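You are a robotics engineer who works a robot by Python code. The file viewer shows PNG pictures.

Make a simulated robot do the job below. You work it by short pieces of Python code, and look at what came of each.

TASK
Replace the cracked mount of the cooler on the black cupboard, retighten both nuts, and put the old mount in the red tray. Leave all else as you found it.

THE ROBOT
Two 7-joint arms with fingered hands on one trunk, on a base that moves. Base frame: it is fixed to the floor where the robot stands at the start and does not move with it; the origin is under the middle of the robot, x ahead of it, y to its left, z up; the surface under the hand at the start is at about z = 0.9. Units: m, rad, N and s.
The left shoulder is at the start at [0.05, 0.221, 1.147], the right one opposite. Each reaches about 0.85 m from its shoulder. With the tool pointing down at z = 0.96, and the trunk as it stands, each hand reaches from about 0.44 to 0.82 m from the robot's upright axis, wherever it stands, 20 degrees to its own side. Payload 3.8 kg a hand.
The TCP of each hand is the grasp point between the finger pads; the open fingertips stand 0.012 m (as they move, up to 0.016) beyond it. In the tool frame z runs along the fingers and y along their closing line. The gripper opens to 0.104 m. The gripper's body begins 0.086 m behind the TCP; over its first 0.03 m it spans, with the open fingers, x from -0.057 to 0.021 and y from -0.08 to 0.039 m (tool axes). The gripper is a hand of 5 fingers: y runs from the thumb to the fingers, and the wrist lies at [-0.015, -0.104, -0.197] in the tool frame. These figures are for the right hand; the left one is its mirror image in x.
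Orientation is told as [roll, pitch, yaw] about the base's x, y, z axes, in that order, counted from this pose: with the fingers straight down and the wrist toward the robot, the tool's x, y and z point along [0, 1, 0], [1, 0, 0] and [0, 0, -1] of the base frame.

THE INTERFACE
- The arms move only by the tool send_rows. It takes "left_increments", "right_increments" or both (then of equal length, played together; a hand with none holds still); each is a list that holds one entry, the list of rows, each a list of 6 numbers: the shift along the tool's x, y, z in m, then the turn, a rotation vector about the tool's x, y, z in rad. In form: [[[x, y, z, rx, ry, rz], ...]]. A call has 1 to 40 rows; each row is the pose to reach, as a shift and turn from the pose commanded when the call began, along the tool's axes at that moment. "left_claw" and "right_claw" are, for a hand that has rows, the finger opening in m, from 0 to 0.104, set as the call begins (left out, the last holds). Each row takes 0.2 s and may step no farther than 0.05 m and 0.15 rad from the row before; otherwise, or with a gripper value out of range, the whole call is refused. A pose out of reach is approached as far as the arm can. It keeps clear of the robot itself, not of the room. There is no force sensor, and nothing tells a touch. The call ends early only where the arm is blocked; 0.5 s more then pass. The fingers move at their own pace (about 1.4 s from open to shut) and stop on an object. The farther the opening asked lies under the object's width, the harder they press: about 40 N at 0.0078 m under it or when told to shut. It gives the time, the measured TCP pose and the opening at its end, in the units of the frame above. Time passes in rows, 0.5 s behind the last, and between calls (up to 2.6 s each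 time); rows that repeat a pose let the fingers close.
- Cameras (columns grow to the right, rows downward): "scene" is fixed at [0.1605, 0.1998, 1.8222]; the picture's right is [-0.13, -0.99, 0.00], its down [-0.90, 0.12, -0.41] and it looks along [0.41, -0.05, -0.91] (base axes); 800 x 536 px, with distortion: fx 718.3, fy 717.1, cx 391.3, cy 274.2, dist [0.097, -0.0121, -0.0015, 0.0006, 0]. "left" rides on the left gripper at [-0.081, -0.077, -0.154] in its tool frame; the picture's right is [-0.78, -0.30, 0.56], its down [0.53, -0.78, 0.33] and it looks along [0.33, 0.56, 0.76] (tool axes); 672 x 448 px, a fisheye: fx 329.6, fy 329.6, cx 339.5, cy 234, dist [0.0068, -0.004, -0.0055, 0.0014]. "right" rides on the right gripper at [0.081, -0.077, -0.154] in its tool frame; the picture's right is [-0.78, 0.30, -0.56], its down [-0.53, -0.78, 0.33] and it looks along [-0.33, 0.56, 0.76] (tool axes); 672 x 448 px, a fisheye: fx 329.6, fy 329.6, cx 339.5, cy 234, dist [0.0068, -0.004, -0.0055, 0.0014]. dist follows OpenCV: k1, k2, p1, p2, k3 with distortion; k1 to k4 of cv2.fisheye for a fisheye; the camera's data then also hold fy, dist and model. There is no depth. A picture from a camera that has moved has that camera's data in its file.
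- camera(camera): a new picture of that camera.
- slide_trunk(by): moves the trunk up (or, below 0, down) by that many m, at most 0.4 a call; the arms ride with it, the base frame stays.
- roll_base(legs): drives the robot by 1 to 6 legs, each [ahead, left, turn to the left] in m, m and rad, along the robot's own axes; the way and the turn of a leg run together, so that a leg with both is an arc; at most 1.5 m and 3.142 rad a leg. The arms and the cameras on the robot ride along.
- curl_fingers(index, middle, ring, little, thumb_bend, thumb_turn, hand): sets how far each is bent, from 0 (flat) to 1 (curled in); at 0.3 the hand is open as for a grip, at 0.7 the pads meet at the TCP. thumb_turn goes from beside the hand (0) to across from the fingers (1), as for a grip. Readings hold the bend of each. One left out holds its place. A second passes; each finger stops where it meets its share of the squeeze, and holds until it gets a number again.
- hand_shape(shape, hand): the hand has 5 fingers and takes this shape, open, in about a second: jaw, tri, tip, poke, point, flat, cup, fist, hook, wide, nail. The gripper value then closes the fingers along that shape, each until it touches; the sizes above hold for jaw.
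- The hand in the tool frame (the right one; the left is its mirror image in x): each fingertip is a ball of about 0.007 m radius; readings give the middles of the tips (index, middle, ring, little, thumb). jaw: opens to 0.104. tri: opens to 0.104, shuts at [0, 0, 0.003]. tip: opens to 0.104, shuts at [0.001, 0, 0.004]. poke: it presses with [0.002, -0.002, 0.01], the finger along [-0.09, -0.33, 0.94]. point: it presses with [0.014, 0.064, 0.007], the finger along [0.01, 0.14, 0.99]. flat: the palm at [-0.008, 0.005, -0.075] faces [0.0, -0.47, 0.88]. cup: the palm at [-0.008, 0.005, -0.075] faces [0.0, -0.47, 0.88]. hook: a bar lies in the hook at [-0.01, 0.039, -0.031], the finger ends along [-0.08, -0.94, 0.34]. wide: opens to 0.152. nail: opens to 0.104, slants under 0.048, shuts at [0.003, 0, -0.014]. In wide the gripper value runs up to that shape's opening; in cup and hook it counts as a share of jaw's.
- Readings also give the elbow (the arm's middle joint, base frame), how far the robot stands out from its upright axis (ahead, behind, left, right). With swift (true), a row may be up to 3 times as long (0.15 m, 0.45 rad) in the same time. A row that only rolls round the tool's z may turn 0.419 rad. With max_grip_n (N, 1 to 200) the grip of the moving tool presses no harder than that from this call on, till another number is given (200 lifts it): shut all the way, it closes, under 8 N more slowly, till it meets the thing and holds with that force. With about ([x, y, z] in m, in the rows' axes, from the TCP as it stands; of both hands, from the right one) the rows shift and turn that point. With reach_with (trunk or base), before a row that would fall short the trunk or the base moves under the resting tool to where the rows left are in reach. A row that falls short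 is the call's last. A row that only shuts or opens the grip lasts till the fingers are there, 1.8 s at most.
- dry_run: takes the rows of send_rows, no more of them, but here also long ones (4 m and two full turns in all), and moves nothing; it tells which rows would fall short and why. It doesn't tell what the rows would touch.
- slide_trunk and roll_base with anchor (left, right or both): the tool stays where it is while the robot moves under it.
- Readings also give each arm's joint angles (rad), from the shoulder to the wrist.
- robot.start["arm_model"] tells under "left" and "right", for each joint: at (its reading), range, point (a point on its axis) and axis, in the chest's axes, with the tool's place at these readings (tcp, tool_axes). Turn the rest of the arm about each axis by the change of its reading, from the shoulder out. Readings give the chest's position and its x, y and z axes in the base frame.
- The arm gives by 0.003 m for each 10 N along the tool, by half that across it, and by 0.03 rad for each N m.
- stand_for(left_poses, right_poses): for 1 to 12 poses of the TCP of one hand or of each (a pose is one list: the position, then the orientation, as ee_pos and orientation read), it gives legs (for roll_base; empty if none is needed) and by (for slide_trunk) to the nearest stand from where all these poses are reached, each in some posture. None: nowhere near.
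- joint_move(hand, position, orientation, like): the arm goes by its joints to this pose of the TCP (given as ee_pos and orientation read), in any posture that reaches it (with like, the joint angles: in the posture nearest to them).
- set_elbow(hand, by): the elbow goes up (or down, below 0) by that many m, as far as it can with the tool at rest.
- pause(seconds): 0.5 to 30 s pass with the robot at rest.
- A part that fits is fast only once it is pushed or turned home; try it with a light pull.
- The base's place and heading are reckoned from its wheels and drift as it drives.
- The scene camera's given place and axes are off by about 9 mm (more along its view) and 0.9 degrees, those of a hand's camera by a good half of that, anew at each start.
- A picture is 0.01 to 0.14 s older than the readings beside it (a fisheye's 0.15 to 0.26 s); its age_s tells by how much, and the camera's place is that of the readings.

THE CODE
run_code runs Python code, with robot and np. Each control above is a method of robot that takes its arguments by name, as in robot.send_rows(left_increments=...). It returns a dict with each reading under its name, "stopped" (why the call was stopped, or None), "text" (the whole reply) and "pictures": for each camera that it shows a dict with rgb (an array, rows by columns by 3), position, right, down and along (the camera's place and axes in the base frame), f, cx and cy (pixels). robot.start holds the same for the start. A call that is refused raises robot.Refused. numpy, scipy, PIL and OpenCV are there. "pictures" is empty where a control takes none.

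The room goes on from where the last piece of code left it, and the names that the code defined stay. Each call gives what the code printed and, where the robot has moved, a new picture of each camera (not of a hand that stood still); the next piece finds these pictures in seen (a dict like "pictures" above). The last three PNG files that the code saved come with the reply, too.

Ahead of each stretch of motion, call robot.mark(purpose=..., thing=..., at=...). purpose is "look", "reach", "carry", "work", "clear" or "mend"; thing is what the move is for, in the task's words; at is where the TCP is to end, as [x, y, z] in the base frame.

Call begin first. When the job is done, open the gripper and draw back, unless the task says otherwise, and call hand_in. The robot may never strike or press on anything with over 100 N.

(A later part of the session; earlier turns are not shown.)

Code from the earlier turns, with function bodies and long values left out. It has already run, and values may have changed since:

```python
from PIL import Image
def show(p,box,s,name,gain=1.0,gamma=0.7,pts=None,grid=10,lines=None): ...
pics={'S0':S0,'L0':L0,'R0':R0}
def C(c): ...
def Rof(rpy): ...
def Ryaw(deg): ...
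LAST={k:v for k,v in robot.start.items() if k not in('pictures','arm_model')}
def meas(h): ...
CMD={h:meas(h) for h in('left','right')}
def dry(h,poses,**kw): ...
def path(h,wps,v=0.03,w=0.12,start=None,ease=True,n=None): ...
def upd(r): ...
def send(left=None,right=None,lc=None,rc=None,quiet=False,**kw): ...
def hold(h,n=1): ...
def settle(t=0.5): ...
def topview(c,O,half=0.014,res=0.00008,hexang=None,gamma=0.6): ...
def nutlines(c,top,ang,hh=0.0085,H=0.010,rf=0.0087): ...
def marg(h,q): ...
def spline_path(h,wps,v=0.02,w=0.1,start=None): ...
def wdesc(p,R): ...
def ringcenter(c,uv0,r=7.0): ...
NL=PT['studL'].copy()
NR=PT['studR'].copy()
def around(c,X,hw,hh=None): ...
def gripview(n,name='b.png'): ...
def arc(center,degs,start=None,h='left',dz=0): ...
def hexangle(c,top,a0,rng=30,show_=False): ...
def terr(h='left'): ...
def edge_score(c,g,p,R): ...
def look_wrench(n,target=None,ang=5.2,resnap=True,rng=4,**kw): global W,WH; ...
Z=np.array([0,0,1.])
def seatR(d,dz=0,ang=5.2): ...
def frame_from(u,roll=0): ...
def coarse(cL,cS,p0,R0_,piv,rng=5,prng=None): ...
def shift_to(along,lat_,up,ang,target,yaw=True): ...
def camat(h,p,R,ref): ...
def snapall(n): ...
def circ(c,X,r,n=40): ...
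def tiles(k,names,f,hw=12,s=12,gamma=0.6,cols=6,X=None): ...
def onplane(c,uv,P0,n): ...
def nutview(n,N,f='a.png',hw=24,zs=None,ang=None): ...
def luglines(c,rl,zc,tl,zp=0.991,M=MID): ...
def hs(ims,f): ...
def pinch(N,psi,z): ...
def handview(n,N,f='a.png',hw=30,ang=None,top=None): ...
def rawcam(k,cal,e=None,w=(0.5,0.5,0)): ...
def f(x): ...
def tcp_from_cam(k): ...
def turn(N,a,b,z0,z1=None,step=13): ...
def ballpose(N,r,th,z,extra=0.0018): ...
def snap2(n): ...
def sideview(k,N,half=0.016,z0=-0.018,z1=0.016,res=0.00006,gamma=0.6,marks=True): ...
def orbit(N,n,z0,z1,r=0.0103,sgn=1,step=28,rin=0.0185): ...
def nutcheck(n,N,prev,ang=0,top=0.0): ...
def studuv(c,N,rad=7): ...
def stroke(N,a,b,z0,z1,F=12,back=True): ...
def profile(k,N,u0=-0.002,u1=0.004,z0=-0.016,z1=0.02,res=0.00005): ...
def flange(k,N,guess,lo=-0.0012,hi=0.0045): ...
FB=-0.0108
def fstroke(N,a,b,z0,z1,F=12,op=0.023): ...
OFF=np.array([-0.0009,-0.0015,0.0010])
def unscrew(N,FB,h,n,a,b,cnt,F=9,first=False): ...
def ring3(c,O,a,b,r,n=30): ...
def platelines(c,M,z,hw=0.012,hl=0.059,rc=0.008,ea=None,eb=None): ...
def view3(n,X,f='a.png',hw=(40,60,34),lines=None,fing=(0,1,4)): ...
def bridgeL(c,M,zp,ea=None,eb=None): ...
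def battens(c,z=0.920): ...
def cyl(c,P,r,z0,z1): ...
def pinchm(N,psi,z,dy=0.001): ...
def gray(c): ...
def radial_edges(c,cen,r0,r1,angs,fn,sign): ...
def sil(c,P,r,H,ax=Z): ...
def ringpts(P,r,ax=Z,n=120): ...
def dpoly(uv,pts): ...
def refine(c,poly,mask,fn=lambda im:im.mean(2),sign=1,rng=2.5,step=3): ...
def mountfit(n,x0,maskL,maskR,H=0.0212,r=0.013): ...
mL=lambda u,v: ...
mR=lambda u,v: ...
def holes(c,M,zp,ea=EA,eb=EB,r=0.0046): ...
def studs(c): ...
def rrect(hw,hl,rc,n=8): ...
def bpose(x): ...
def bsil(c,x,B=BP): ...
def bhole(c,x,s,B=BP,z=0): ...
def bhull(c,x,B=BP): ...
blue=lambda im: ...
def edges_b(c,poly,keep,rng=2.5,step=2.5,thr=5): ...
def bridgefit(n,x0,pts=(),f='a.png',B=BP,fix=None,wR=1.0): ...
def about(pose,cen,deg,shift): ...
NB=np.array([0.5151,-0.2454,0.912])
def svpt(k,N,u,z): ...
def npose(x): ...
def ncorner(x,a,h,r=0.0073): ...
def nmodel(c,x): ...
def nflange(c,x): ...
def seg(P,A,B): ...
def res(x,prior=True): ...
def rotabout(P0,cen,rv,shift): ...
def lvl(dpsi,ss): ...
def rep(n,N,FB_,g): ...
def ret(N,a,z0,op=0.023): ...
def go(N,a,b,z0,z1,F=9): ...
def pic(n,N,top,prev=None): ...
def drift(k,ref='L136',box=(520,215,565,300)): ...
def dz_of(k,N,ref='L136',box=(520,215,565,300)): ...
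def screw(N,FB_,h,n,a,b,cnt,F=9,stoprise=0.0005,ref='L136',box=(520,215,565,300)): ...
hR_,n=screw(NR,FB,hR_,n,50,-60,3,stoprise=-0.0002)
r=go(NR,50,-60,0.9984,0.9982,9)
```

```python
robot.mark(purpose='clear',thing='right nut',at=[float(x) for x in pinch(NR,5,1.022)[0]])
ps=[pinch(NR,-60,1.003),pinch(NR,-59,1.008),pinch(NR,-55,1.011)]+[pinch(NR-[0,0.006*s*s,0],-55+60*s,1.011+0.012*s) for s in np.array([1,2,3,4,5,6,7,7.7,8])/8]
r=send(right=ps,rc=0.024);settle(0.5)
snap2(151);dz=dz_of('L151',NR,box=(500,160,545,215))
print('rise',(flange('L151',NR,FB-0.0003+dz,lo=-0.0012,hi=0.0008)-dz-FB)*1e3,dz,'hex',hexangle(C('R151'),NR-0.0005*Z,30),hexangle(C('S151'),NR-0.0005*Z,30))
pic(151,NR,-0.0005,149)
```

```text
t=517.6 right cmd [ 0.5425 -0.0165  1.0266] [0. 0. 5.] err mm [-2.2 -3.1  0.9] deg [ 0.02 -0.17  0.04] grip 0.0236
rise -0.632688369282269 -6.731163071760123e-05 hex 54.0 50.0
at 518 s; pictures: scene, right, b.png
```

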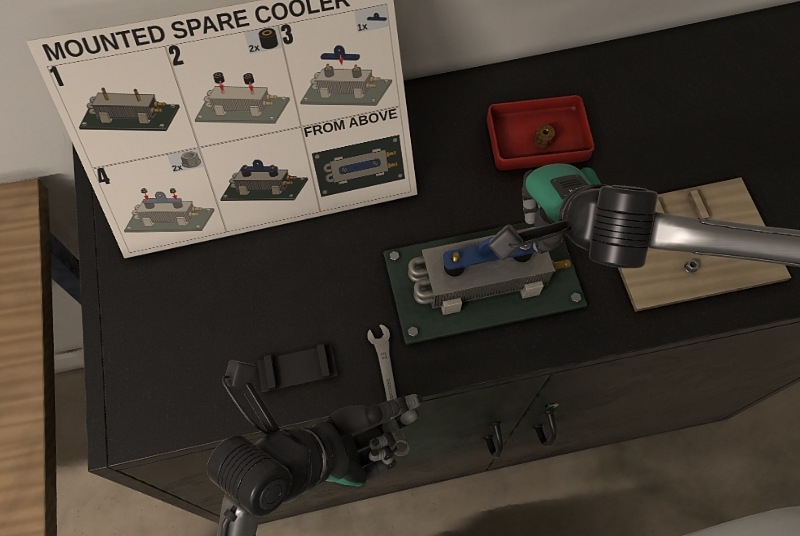

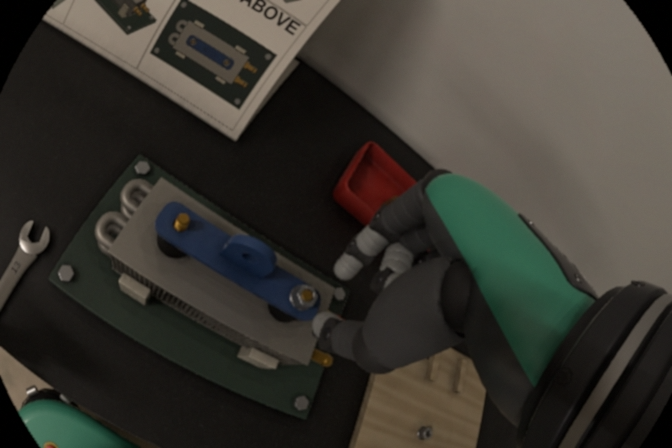

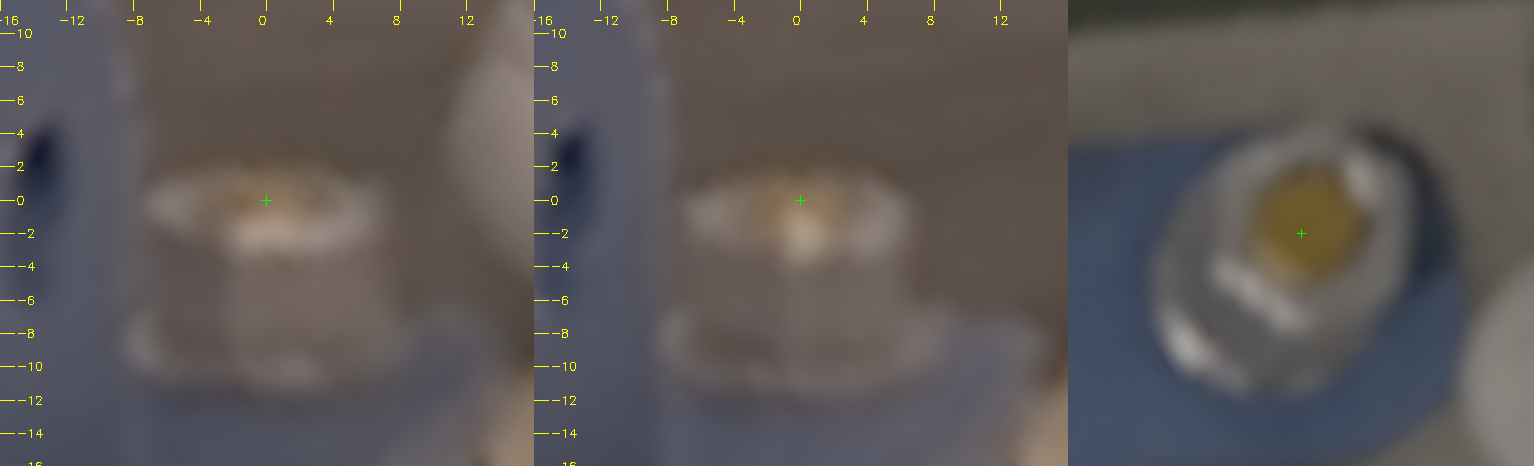

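```python
PC2=np.array([0.0006,-0.0004,0.0033])
def pinch2(N,psi,z,pitch=-6):
    R=Rof([0,np.radians(pitch),np.radians(psi)]);return np.r_[N[:2],z]-R@PC2-OFF,R
GBn=pinch2(NB+[0,0.0006,0],4,0.9195)
print([np.round(GBn[1]@np.array(t),4) for t in((0.001,0.0111,0.0042),(0,-0.012,0.0022))])
wps=[(np.array([0.535,-0.08,1.024]),Rof([0,-0.03,0.08])),(np.array([0.522,-0.19,0.99]),GBn[1]),(GBn[0]+[0.001,0.005,0.036],GBn[1]),(GBn[0]+0.016*Z,GBn[1])]
ps=spline_path('right',wps,v=0.028)
ps=ps[:-1]+[(GBn[0]+dz*Z,GBn[1]) for dz in(0.015,0.008,0.004)]
for p,R in ps: print(np.round(p,4))
print(dry('right',ps)['text'])
robot.mark(purpose='reach',thing='left nut',at=[float(x) for x in GBn[0]])
r=send(right=ps,rc=0.024);settle(0.5)
snap2(152)
view3(152,NB+0.008*Z,'a.png',hw=(25,40,30),lines=lambda c:nutlines(c,NB+0.009*Z,34,H=0.009),fing=(0,4))
pm,Rm=meas('right');print(np.round([pm+Rm@np.array(t) for t in LAST['right_fingertips']],4)[[0,4]])
```

```text
[array([ 0.0114,  0.0018, -0.003 ]), array([-0.0117, -0.0008, -0.0034])]
[ 0.5417 -0.0227  1.0266]
[ 0.5396 -0.0412  1.0261]
[ 0.5365 -0.0671  1.0248]
[ 0.5335 -0.0928  1.0226]
[ 0.5304 -0.1184  1.0172]
[ 0.5273 -0.1437  1.0092]
[ 0.5244 -0.1684  0.9995]
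[ 0.5218 -0.1921  0.9891]
[ 0.5194 -0.2176  0.9768]
[ 0.5173 -0.2373  0.9607]
[ 0.5164 -0.243   0.9444]
[ 0.5161 -0.2439  0.9368]
[ 0.5161 -0.2439  0.9298]
[ 0.5161 -0.2439  0.9258]
every row is in reach
right fingertips at the last pose, as now bent (base frame): [[0.534, -0.245, 0.925], [0.506, -0.256, 0.973], [0.503, -0.273, 0.982], [0.503, -0.284, 0.988], [0.495, -0.248, 0.922]]
t=521.3 right cmd [ 0.5161 -0.2439  0.9258] [ 0. -6.  4.] err mm [-1.7 -3.1  0.4] deg [-0.01  0.1   0.07] grip 0.0236
[[ 0.5335 -0.2455  0.9241]
 [ 0.4951 -0.248   0.9208]]
at 522 s; pictures: scene, right, a.png
```

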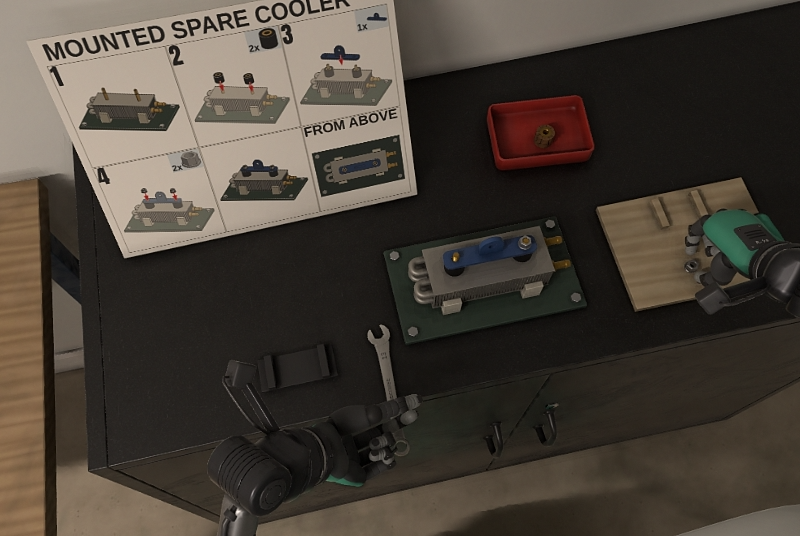

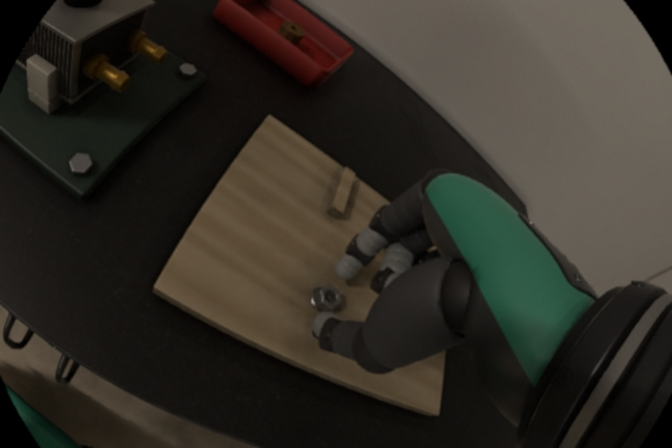

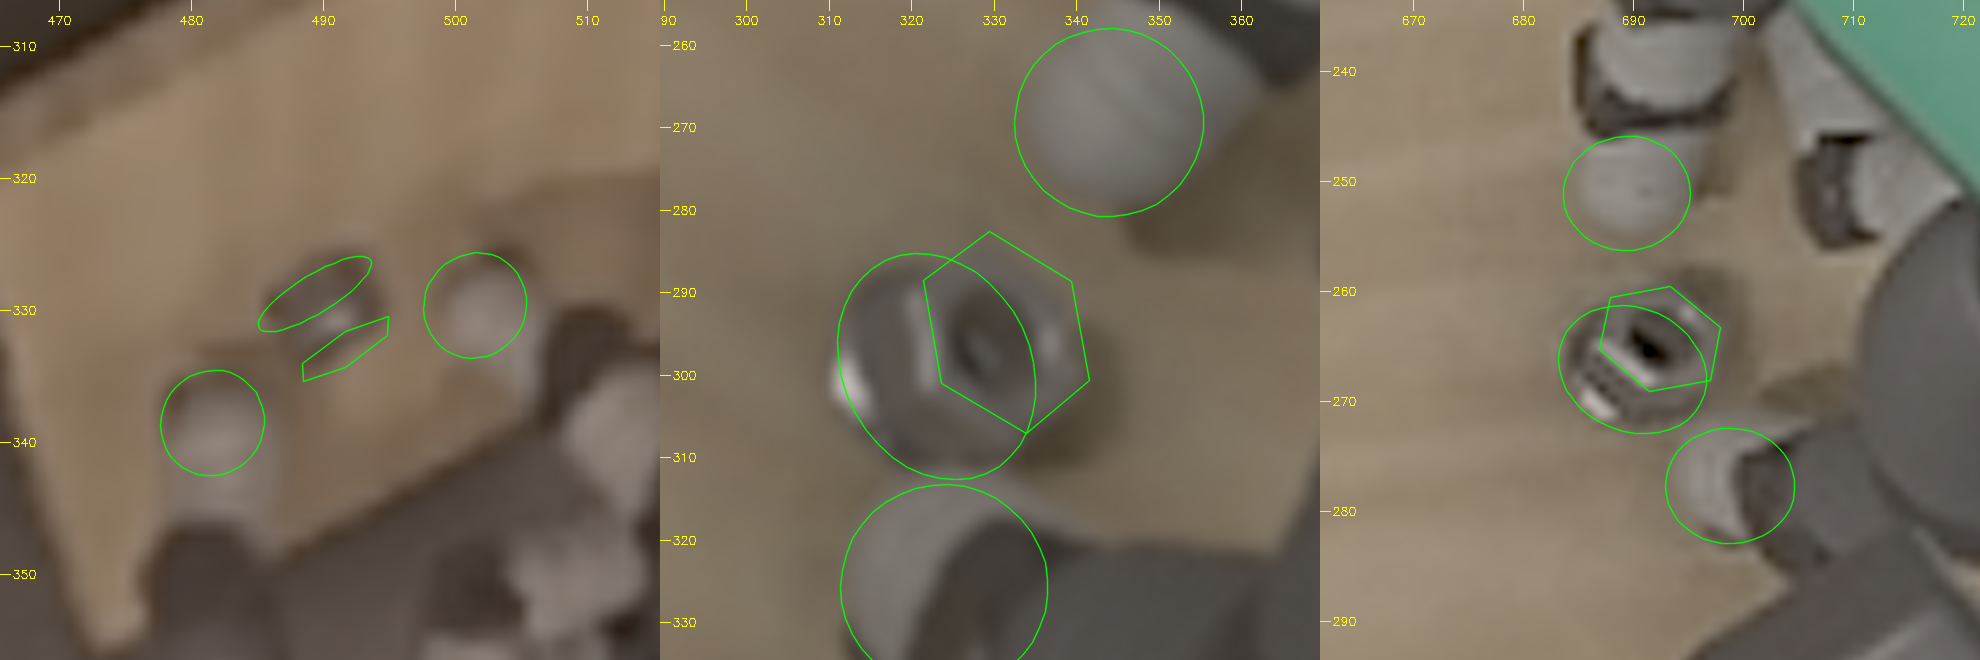

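```python
p0,R0_=CMD['right']
q=p0+[0.0004,0.0012,-0.0034]
r=send(right=[(p0+[0.0004,0.0012,-0.0008],R0_),(q+0.001*Z,R0_),(q,R0_)],rc=0.0175)
pm,Rm=meas('right');print(np.round([pm+Rm@np.array(t) for t in LAST['right_fingertips']],4)[[0,4]])
snap2(153)
view3(153,NB+0.008*Z,'a.png',hw=(25,40,30),lines=lambda c:nutlines(c,NB+0.009*Z,34,H=0.009),fing=(0,4))
```

```text
t=522.9 right cmd [ 0.5165 -0.2427  0.9224] [ 0. -6.  4.] err mm [-0.6 -2.5  1.2] deg [-0.01  0.1   0.07] grip 0.0169
[[ 0.5308 -0.2436  0.9219]
 [ 0.5027 -0.2465  0.9191]]
at 523 s; pictures: scene, right, a.png
```

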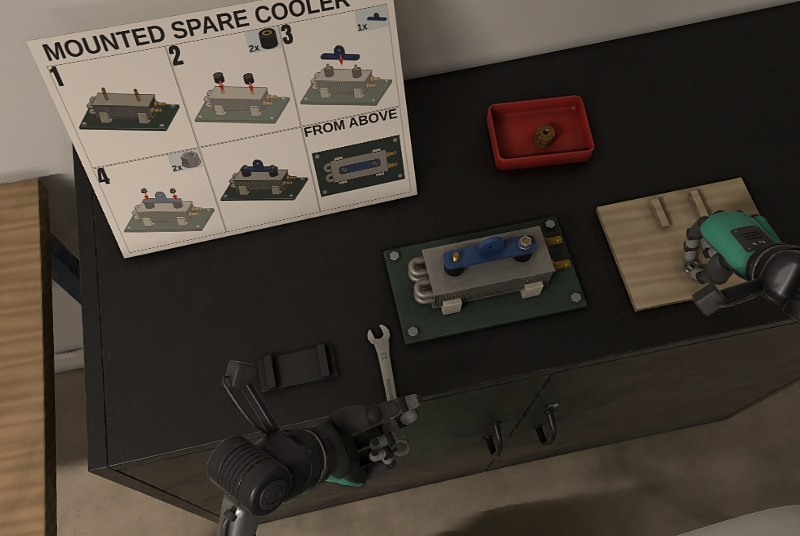

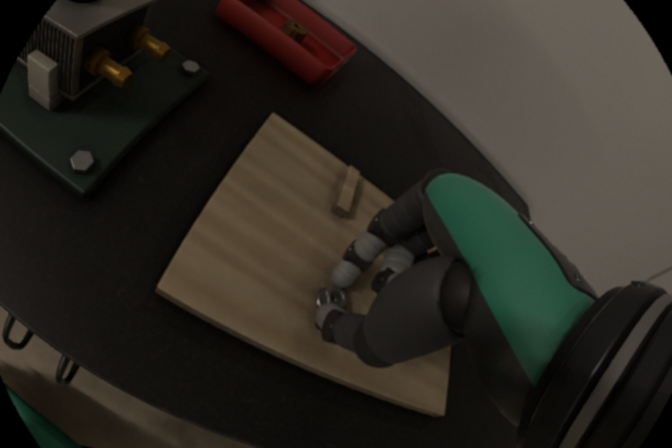

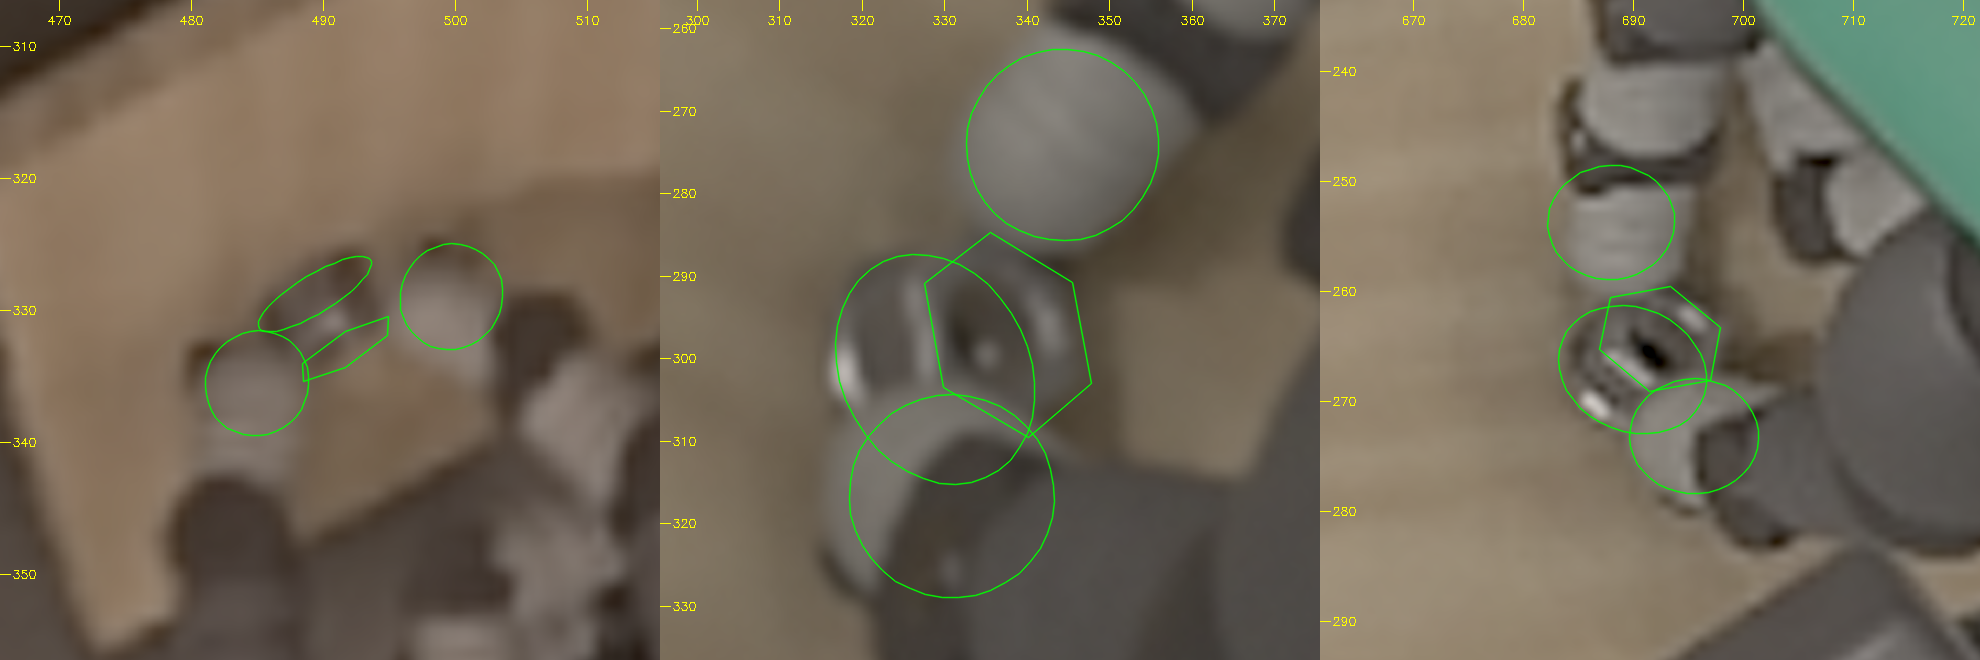

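```python
p0,R0_=CMD['right']
q=p0+[-0.001,0.0,-0.0012]
r=send(right=[(q,R0_)]*5,rc=0.0,max_grip_n=5)
pm,Rm=meas('right');print(np.round([pm+Rm@np.array(t) for t in LAST['right_fingertips']],4)[[0,4]],np.round(np.array(LAST['right_fingertips'])[[0,4]],4))
snap2(154)
view3(154,NB+0.008*Z,'a.png',hw=(25,40,30),lines=lambda c:nutlines(c,NB+0.009*Z,34,H=0.009),fing=(0,4))
```

```text
t=524.4 right cmd [ 0.5155 -0.2427  0.9212] [ 0. -6.  4.] err mm [-1.1 -2.4  2.3] deg [-0.01  0.1   0.07] grip 0.01
[[ 0.5253 -0.2432  0.9207]
 [ 0.5022 -0.2457  0.9197]] [[ 0.0011  0.0107  0.0039]
 [ 0.0003 -0.0125  0.0025]]
at 524 s; pictures: scene, right, a.png
```

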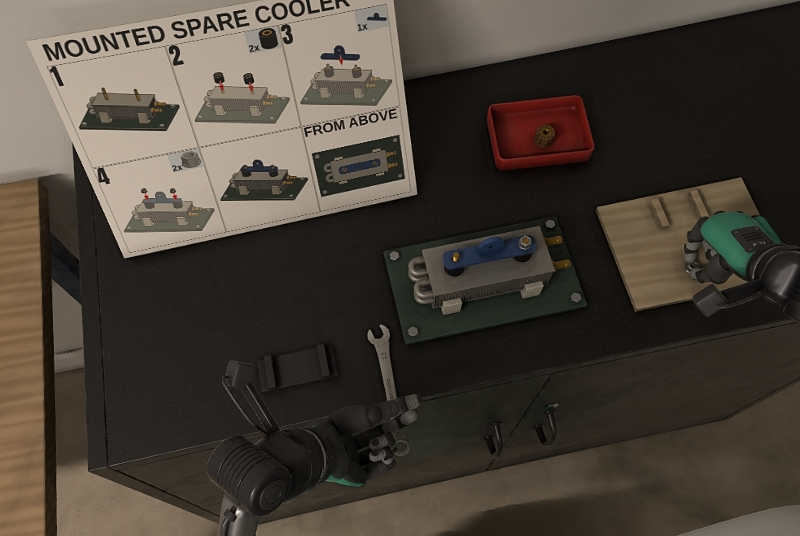

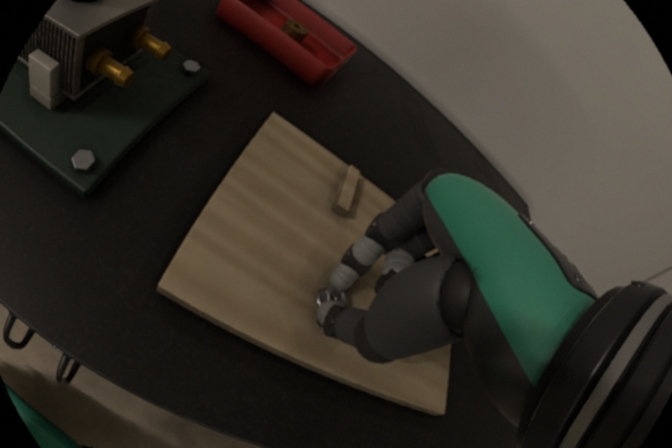

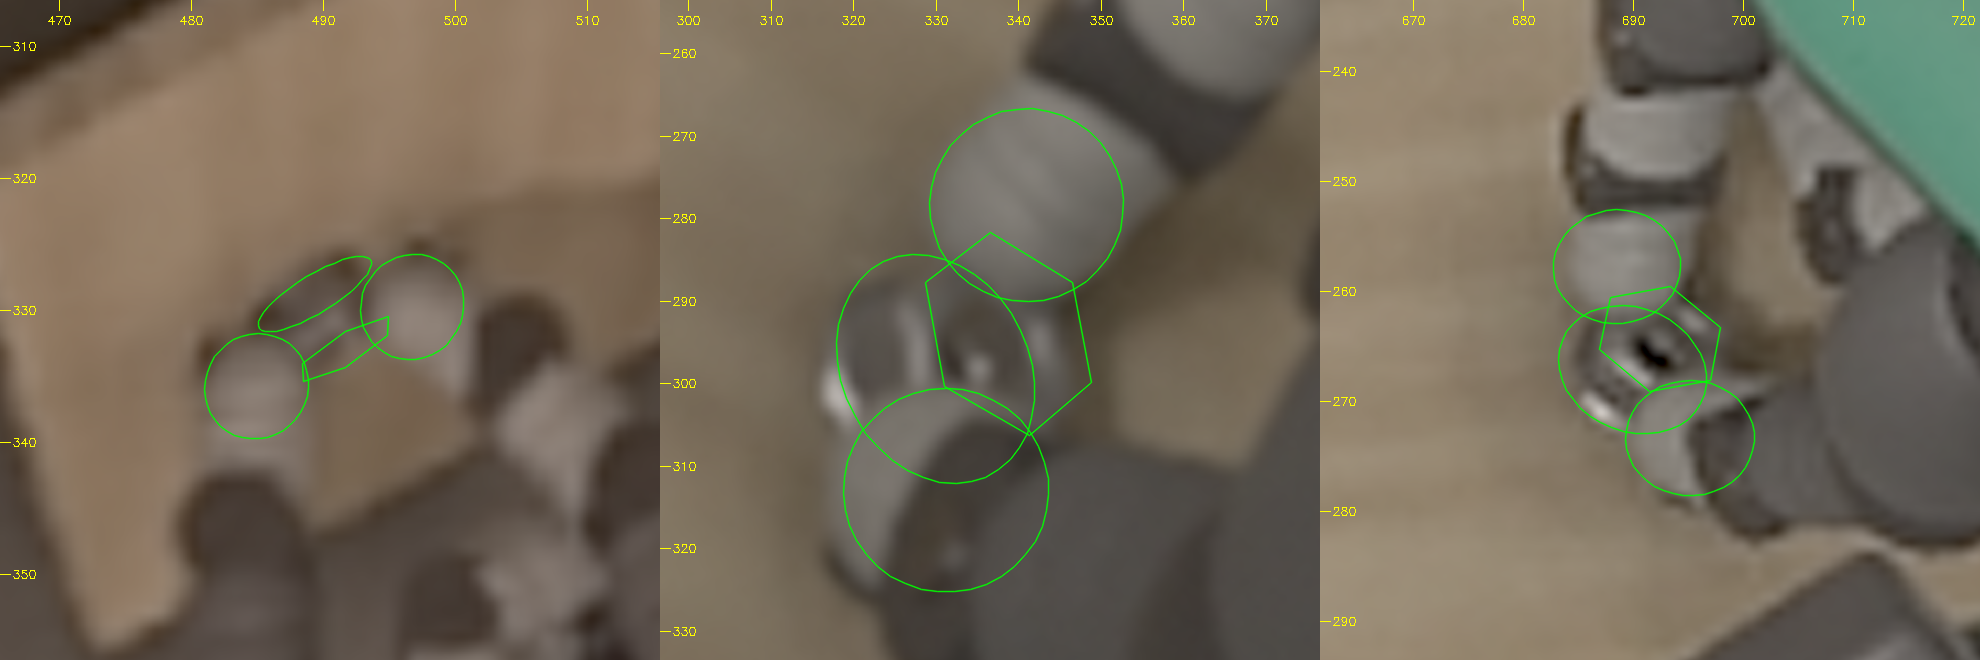

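```python
p0,R0_=CMD['right']
robot.mark(purpose='carry',thing='left nut onto its stud',at=[float(x) for x in pinch2(NL,50,1.004)[0]])
r=send(right=[(p0+dz*Z,R0_) for dz in(0.004,0.011,0.019,0.026)])
print(np.round(np.array(LAST['right_fingertips'])[[0,4]],4))
snap2(155)
ims=[show(C(k),(305,262,365,330),8,None,gamma=0.6,gain=1.3) for k in('R154','R155')]+[show(C('L155'),around(C('L155'),NB+0.034*Z,17),16,None,gamma=0.6,gain=1.3)]
hs(ims,'a.png')
```

```text
t=525.7 right cmd [ 0.5155 -0.2427  0.9472] [ 0. -6.  4.] err mm [-1.6 -2.2  1.7] deg [-0.01  0.1   0.07] grip 0.0002
[[ 0.0006  0.0068  0.0043]
 [ 0.0005 -0.0082  0.0024]]
at 526 s; pictures: scene, right, a.png
```

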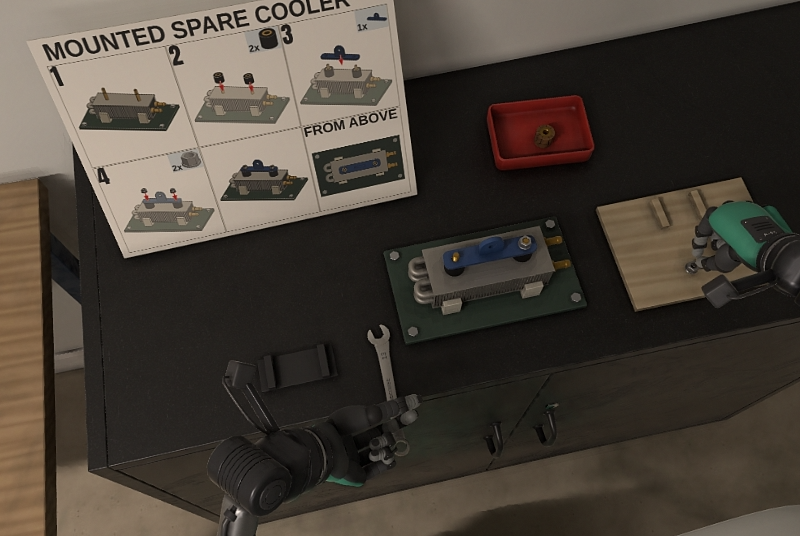

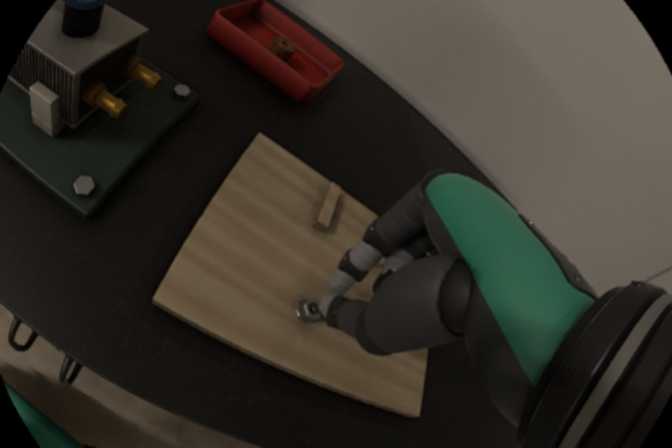

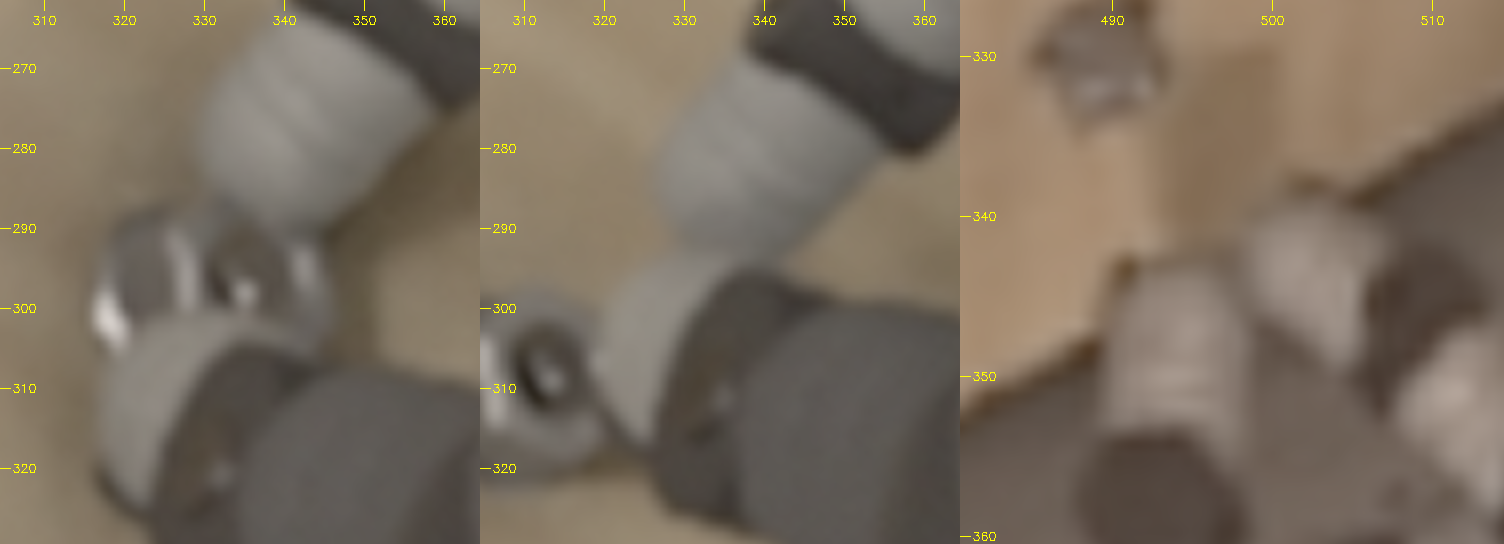

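```python
robot.mark(purpose='mend',thing='left nut, new grip',at=[0.5155,-0.245,0.945])
r=robot.hand_shape(shape='nail',hand='right');upd(r)
print(np.round(np.array(LAST['right_fingertips']),4))
p0,R0_=CMD['right']
r=send(right=path('right',[(p0+[0.0005,-0.002,-0.003],Ryaw(4))],w=0.04),rc=0.025);settle(0.5)
print(np.round(np.array(LAST['right_fingertips']),4),LAST['right_bend'])
snap2(156)
pm,Rm=meas('right');tips=np.array([pm+Rm@np.array(t) for t in LAST['right_fingertips']]);print(np.round(tips,4))
view3(156,NB+0.02*Z,'a.png',hw=(28,50,35),lines=lambda c:nutlines(c,NB+0.009*Z,34,H=0.009),fing=(0,4))
hs([sideview('L156',NB,half=0.04,z0=-0.006,z1=0.07,res=0.0001,gamma=0.6),topview(C('R156'),NB+0.009*Z,half=0.019,res=0.00005),topview(C('S156'),NB+0.009*Z,half=0.019,res=0.00005)][:2],'b.png')
```

```text
[[-0.0005  0.0553  0.0033]
 [-0.0079 -0.0038 -0.0482]
 [-0.0249 -0.0069 -0.0555]
 [-0.0369 -0.008  -0.0618]
 [ 0.0005 -0.0565  0.0031]]
t=527.9 right cmd [ 0.516  -0.2447  0.9442] [0. 0. 4.] err mm [-1.6 -2.9  1.1] deg [ 0.13 -0.28  0.07] grip 0.0376
[[ 0.0035  0.0174 -0.0137]
 [-0.0075 -0.0042 -0.0473]
 [-0.0249 -0.0073 -0.0562]
 [-0.0368 -0.0082 -0.0624]
 [ 0.0025 -0.0212 -0.015 ]] [0.72, 0.93, 0.95, 0.97, 0.5, 1.0]
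[[ 0.5317 -0.2432  0.9595]
 [ 0.5108 -0.2558  0.993 ]
 [ 0.5089 -0.2734  1.0018]
 [ 0.5088 -0.2853  1.008 ]
 [ 0.4933 -0.2469  0.9606]]
at 529 s; pictures: scene, right, a.png, b.png
```

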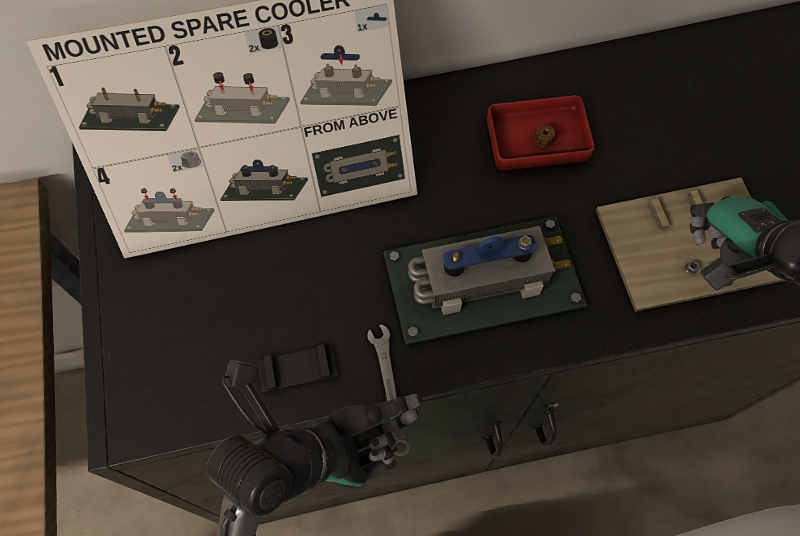

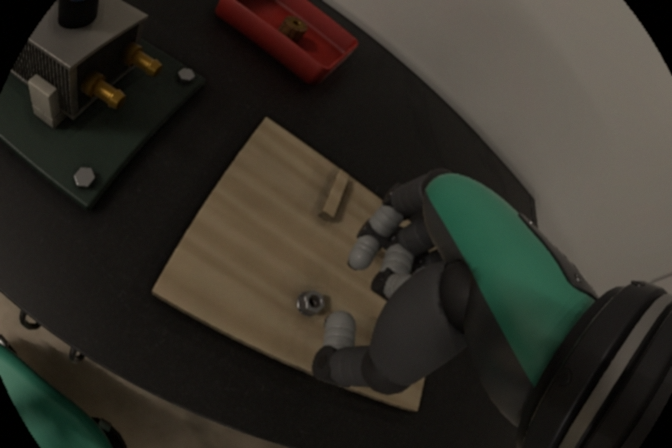

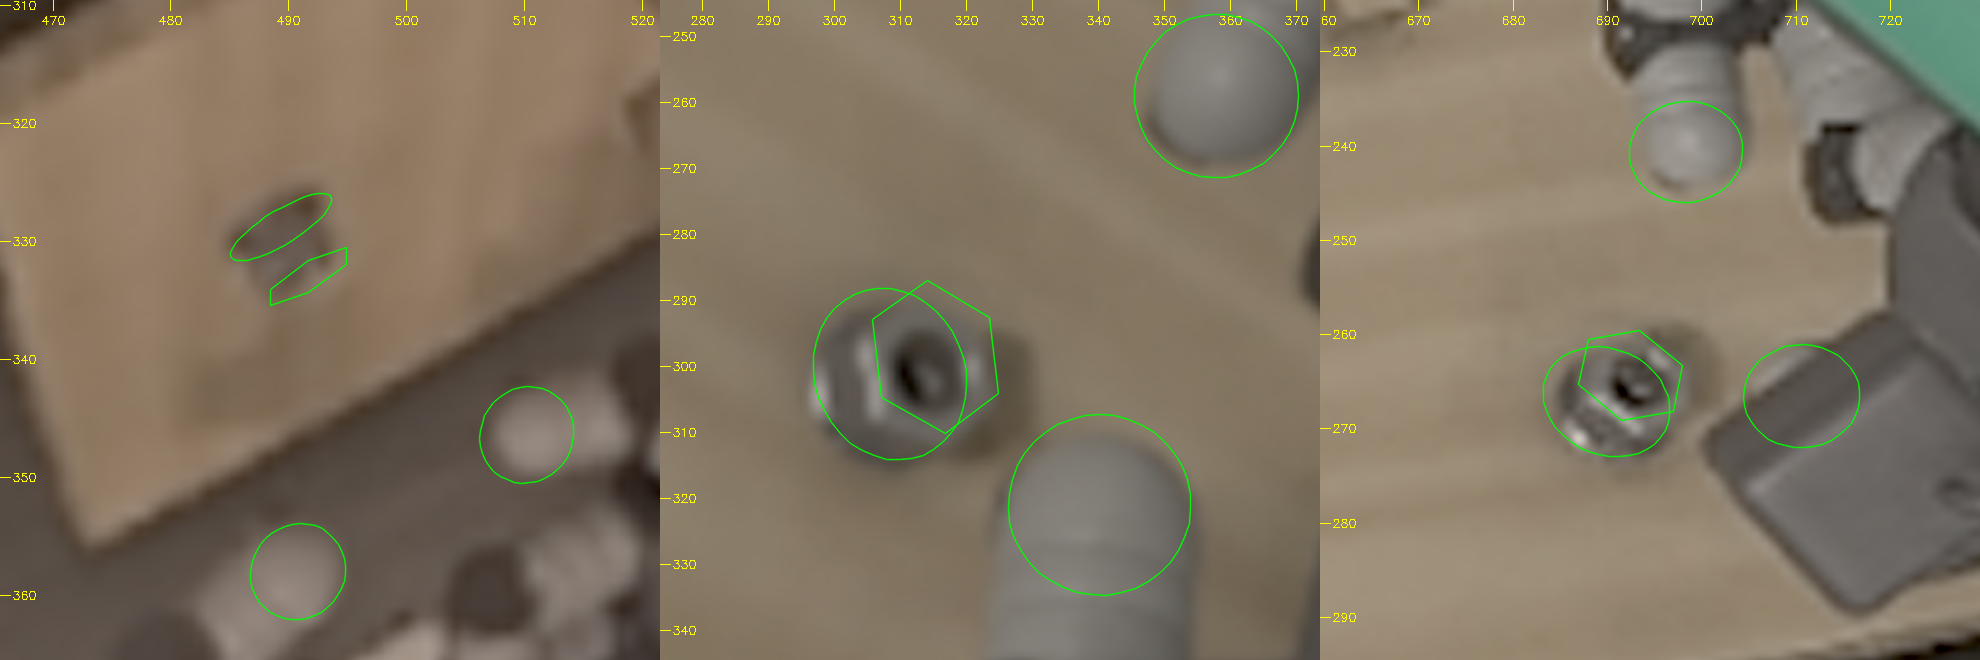

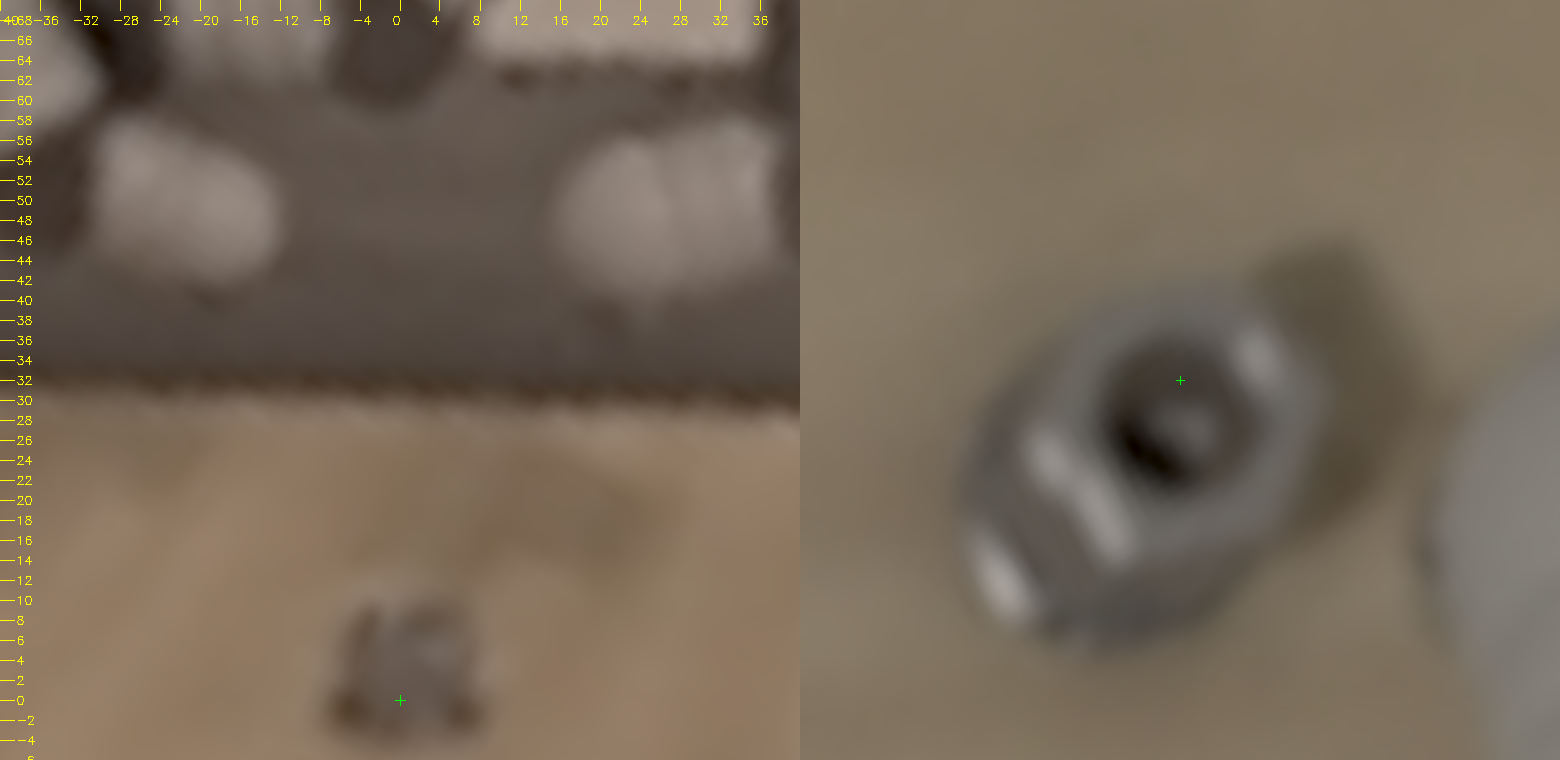

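```python
NB2=np.array([0.5131,-0.2454,0.912])
p0,R0_=CMD['right'];e_=meas('right')[0]-p0
PCN=np.array([0.003,-0.0012,-0.0143])
q=np.r_[NB2[:2],0.9175]-R0_@PCN-np.array([-0.0012,-0.0025,0.001]);print(q)
robot.mark(purpose='reach',thing='left nut',at=[float(x) for x in q])
r=send(right=[(q+dz*Z,R0_) for dz in(0.036,0.026,0.016,0.008,0.003,0.0)])
snap2(157)
pm,Rm=meas('right');tips=np.array([pm+Rm@np.array(t) for t in LAST['right_fingertips']]);print(np.round(tips[[0,4]],4))
view3(157,NB+0.01*Z,'a.png',hw=(28,50,35),lines=lambda c:nutlines(c,NB2+0.009*Z,34,H=0.009),fing=(0,4))
Image.fromarray(sideview('L157',NB2,half=0.055,z0=-0.008,z1=0.06,res=0.00008,gamma=0.6)).save('b.png')
```

```text
[ 0.51570635 -0.24580898  0.9022    ]
t=530.3 right cmd [ 0.5157 -0.2458  0.9022] [0. 0. 4.] err mm [-1.9 -2.3  2.1] deg [0.22 0.19 0.12] grip 0.0252
[[ 0.5338 -0.2434  0.918 ]
 [ 0.4941 -0.2466  0.9199]]
at 530 s; pictures: scene, right, a.png, b.png
```

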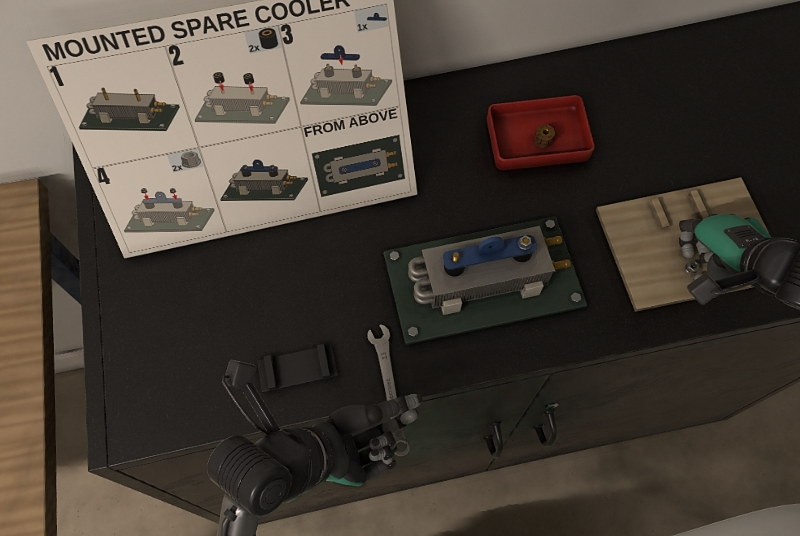

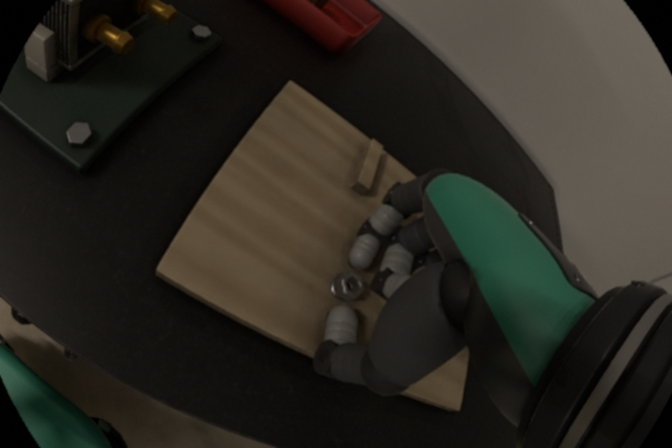

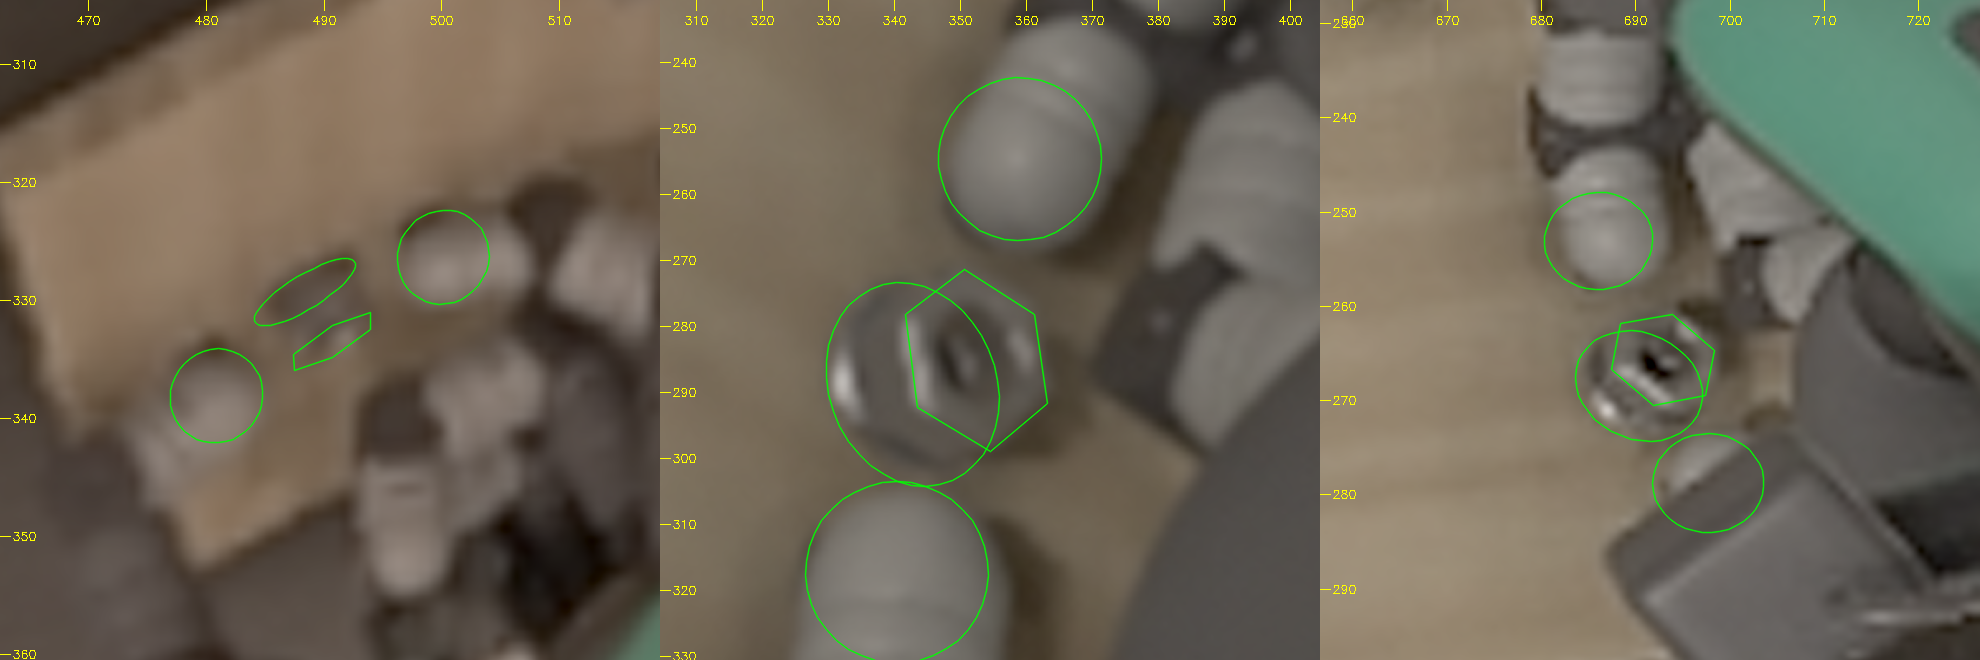

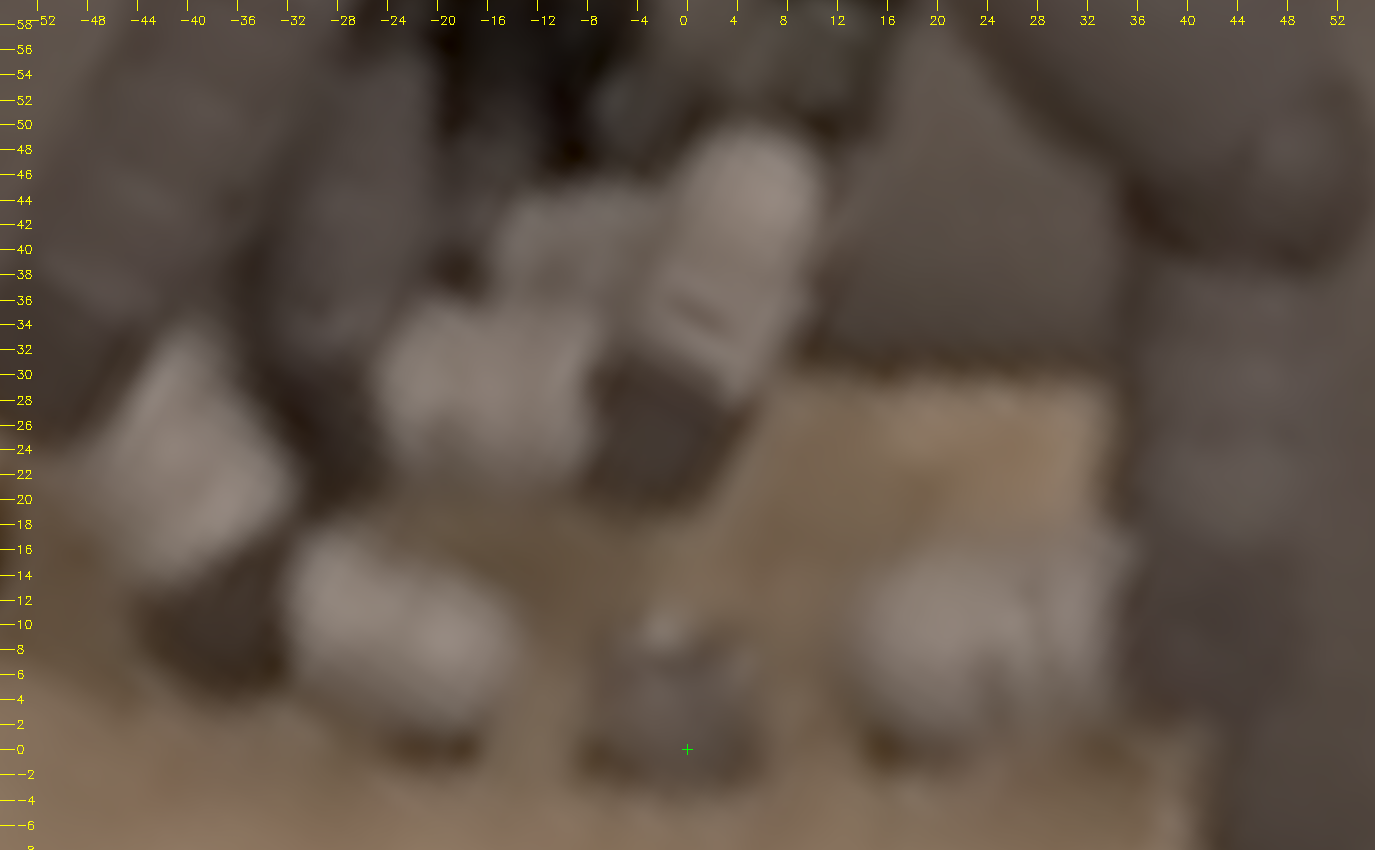

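```python
p0,R0_=CMD['right']
r=send(right=[(p0+[0.0003,-0.0003,-0.0008],R0_)]*2,quiet=True)
r=send(right=hold('right',1),rc=0.0,max_grip_n=6)
snap2(158)
pm,Rm=meas('right');tips=np.array([pm+Rm@np.array(t) for t in LAST['right_fingertips']]);print(np.round(tips[[0,4]],4),np.round(np.array(LAST['right_fingertips'])[[0,4]],4))
view3(158,NB+0.01*Z,'a.png',hw=(22,36,26),lines=lambda c:nutlines(c,NB2+0.009*Z,34,H=0.009),fing=(0,4))
Image.fromarray(sideview('L158',NB2,half=0.035,z0=-0.008,z1=0.03,res=0.00006,gamma=0.6)).save('b.png')
```

```text
t=532.4 right cmd [ 0.516  -0.2461  0.9014] [0. 0. 4.] err mm [-2.6 -2.3  3. ] deg [0.22 0.07 0.13] grip 0.0098
[[ 0.5248 -0.2433  0.9183]
 [ 0.4996 -0.2455  0.9191]] [[ 0.0043  0.0117 -0.0139]
 [ 0.0039 -0.0136 -0.0147]]
at 532 s; pictures: scene, right, a.png, b.png
```

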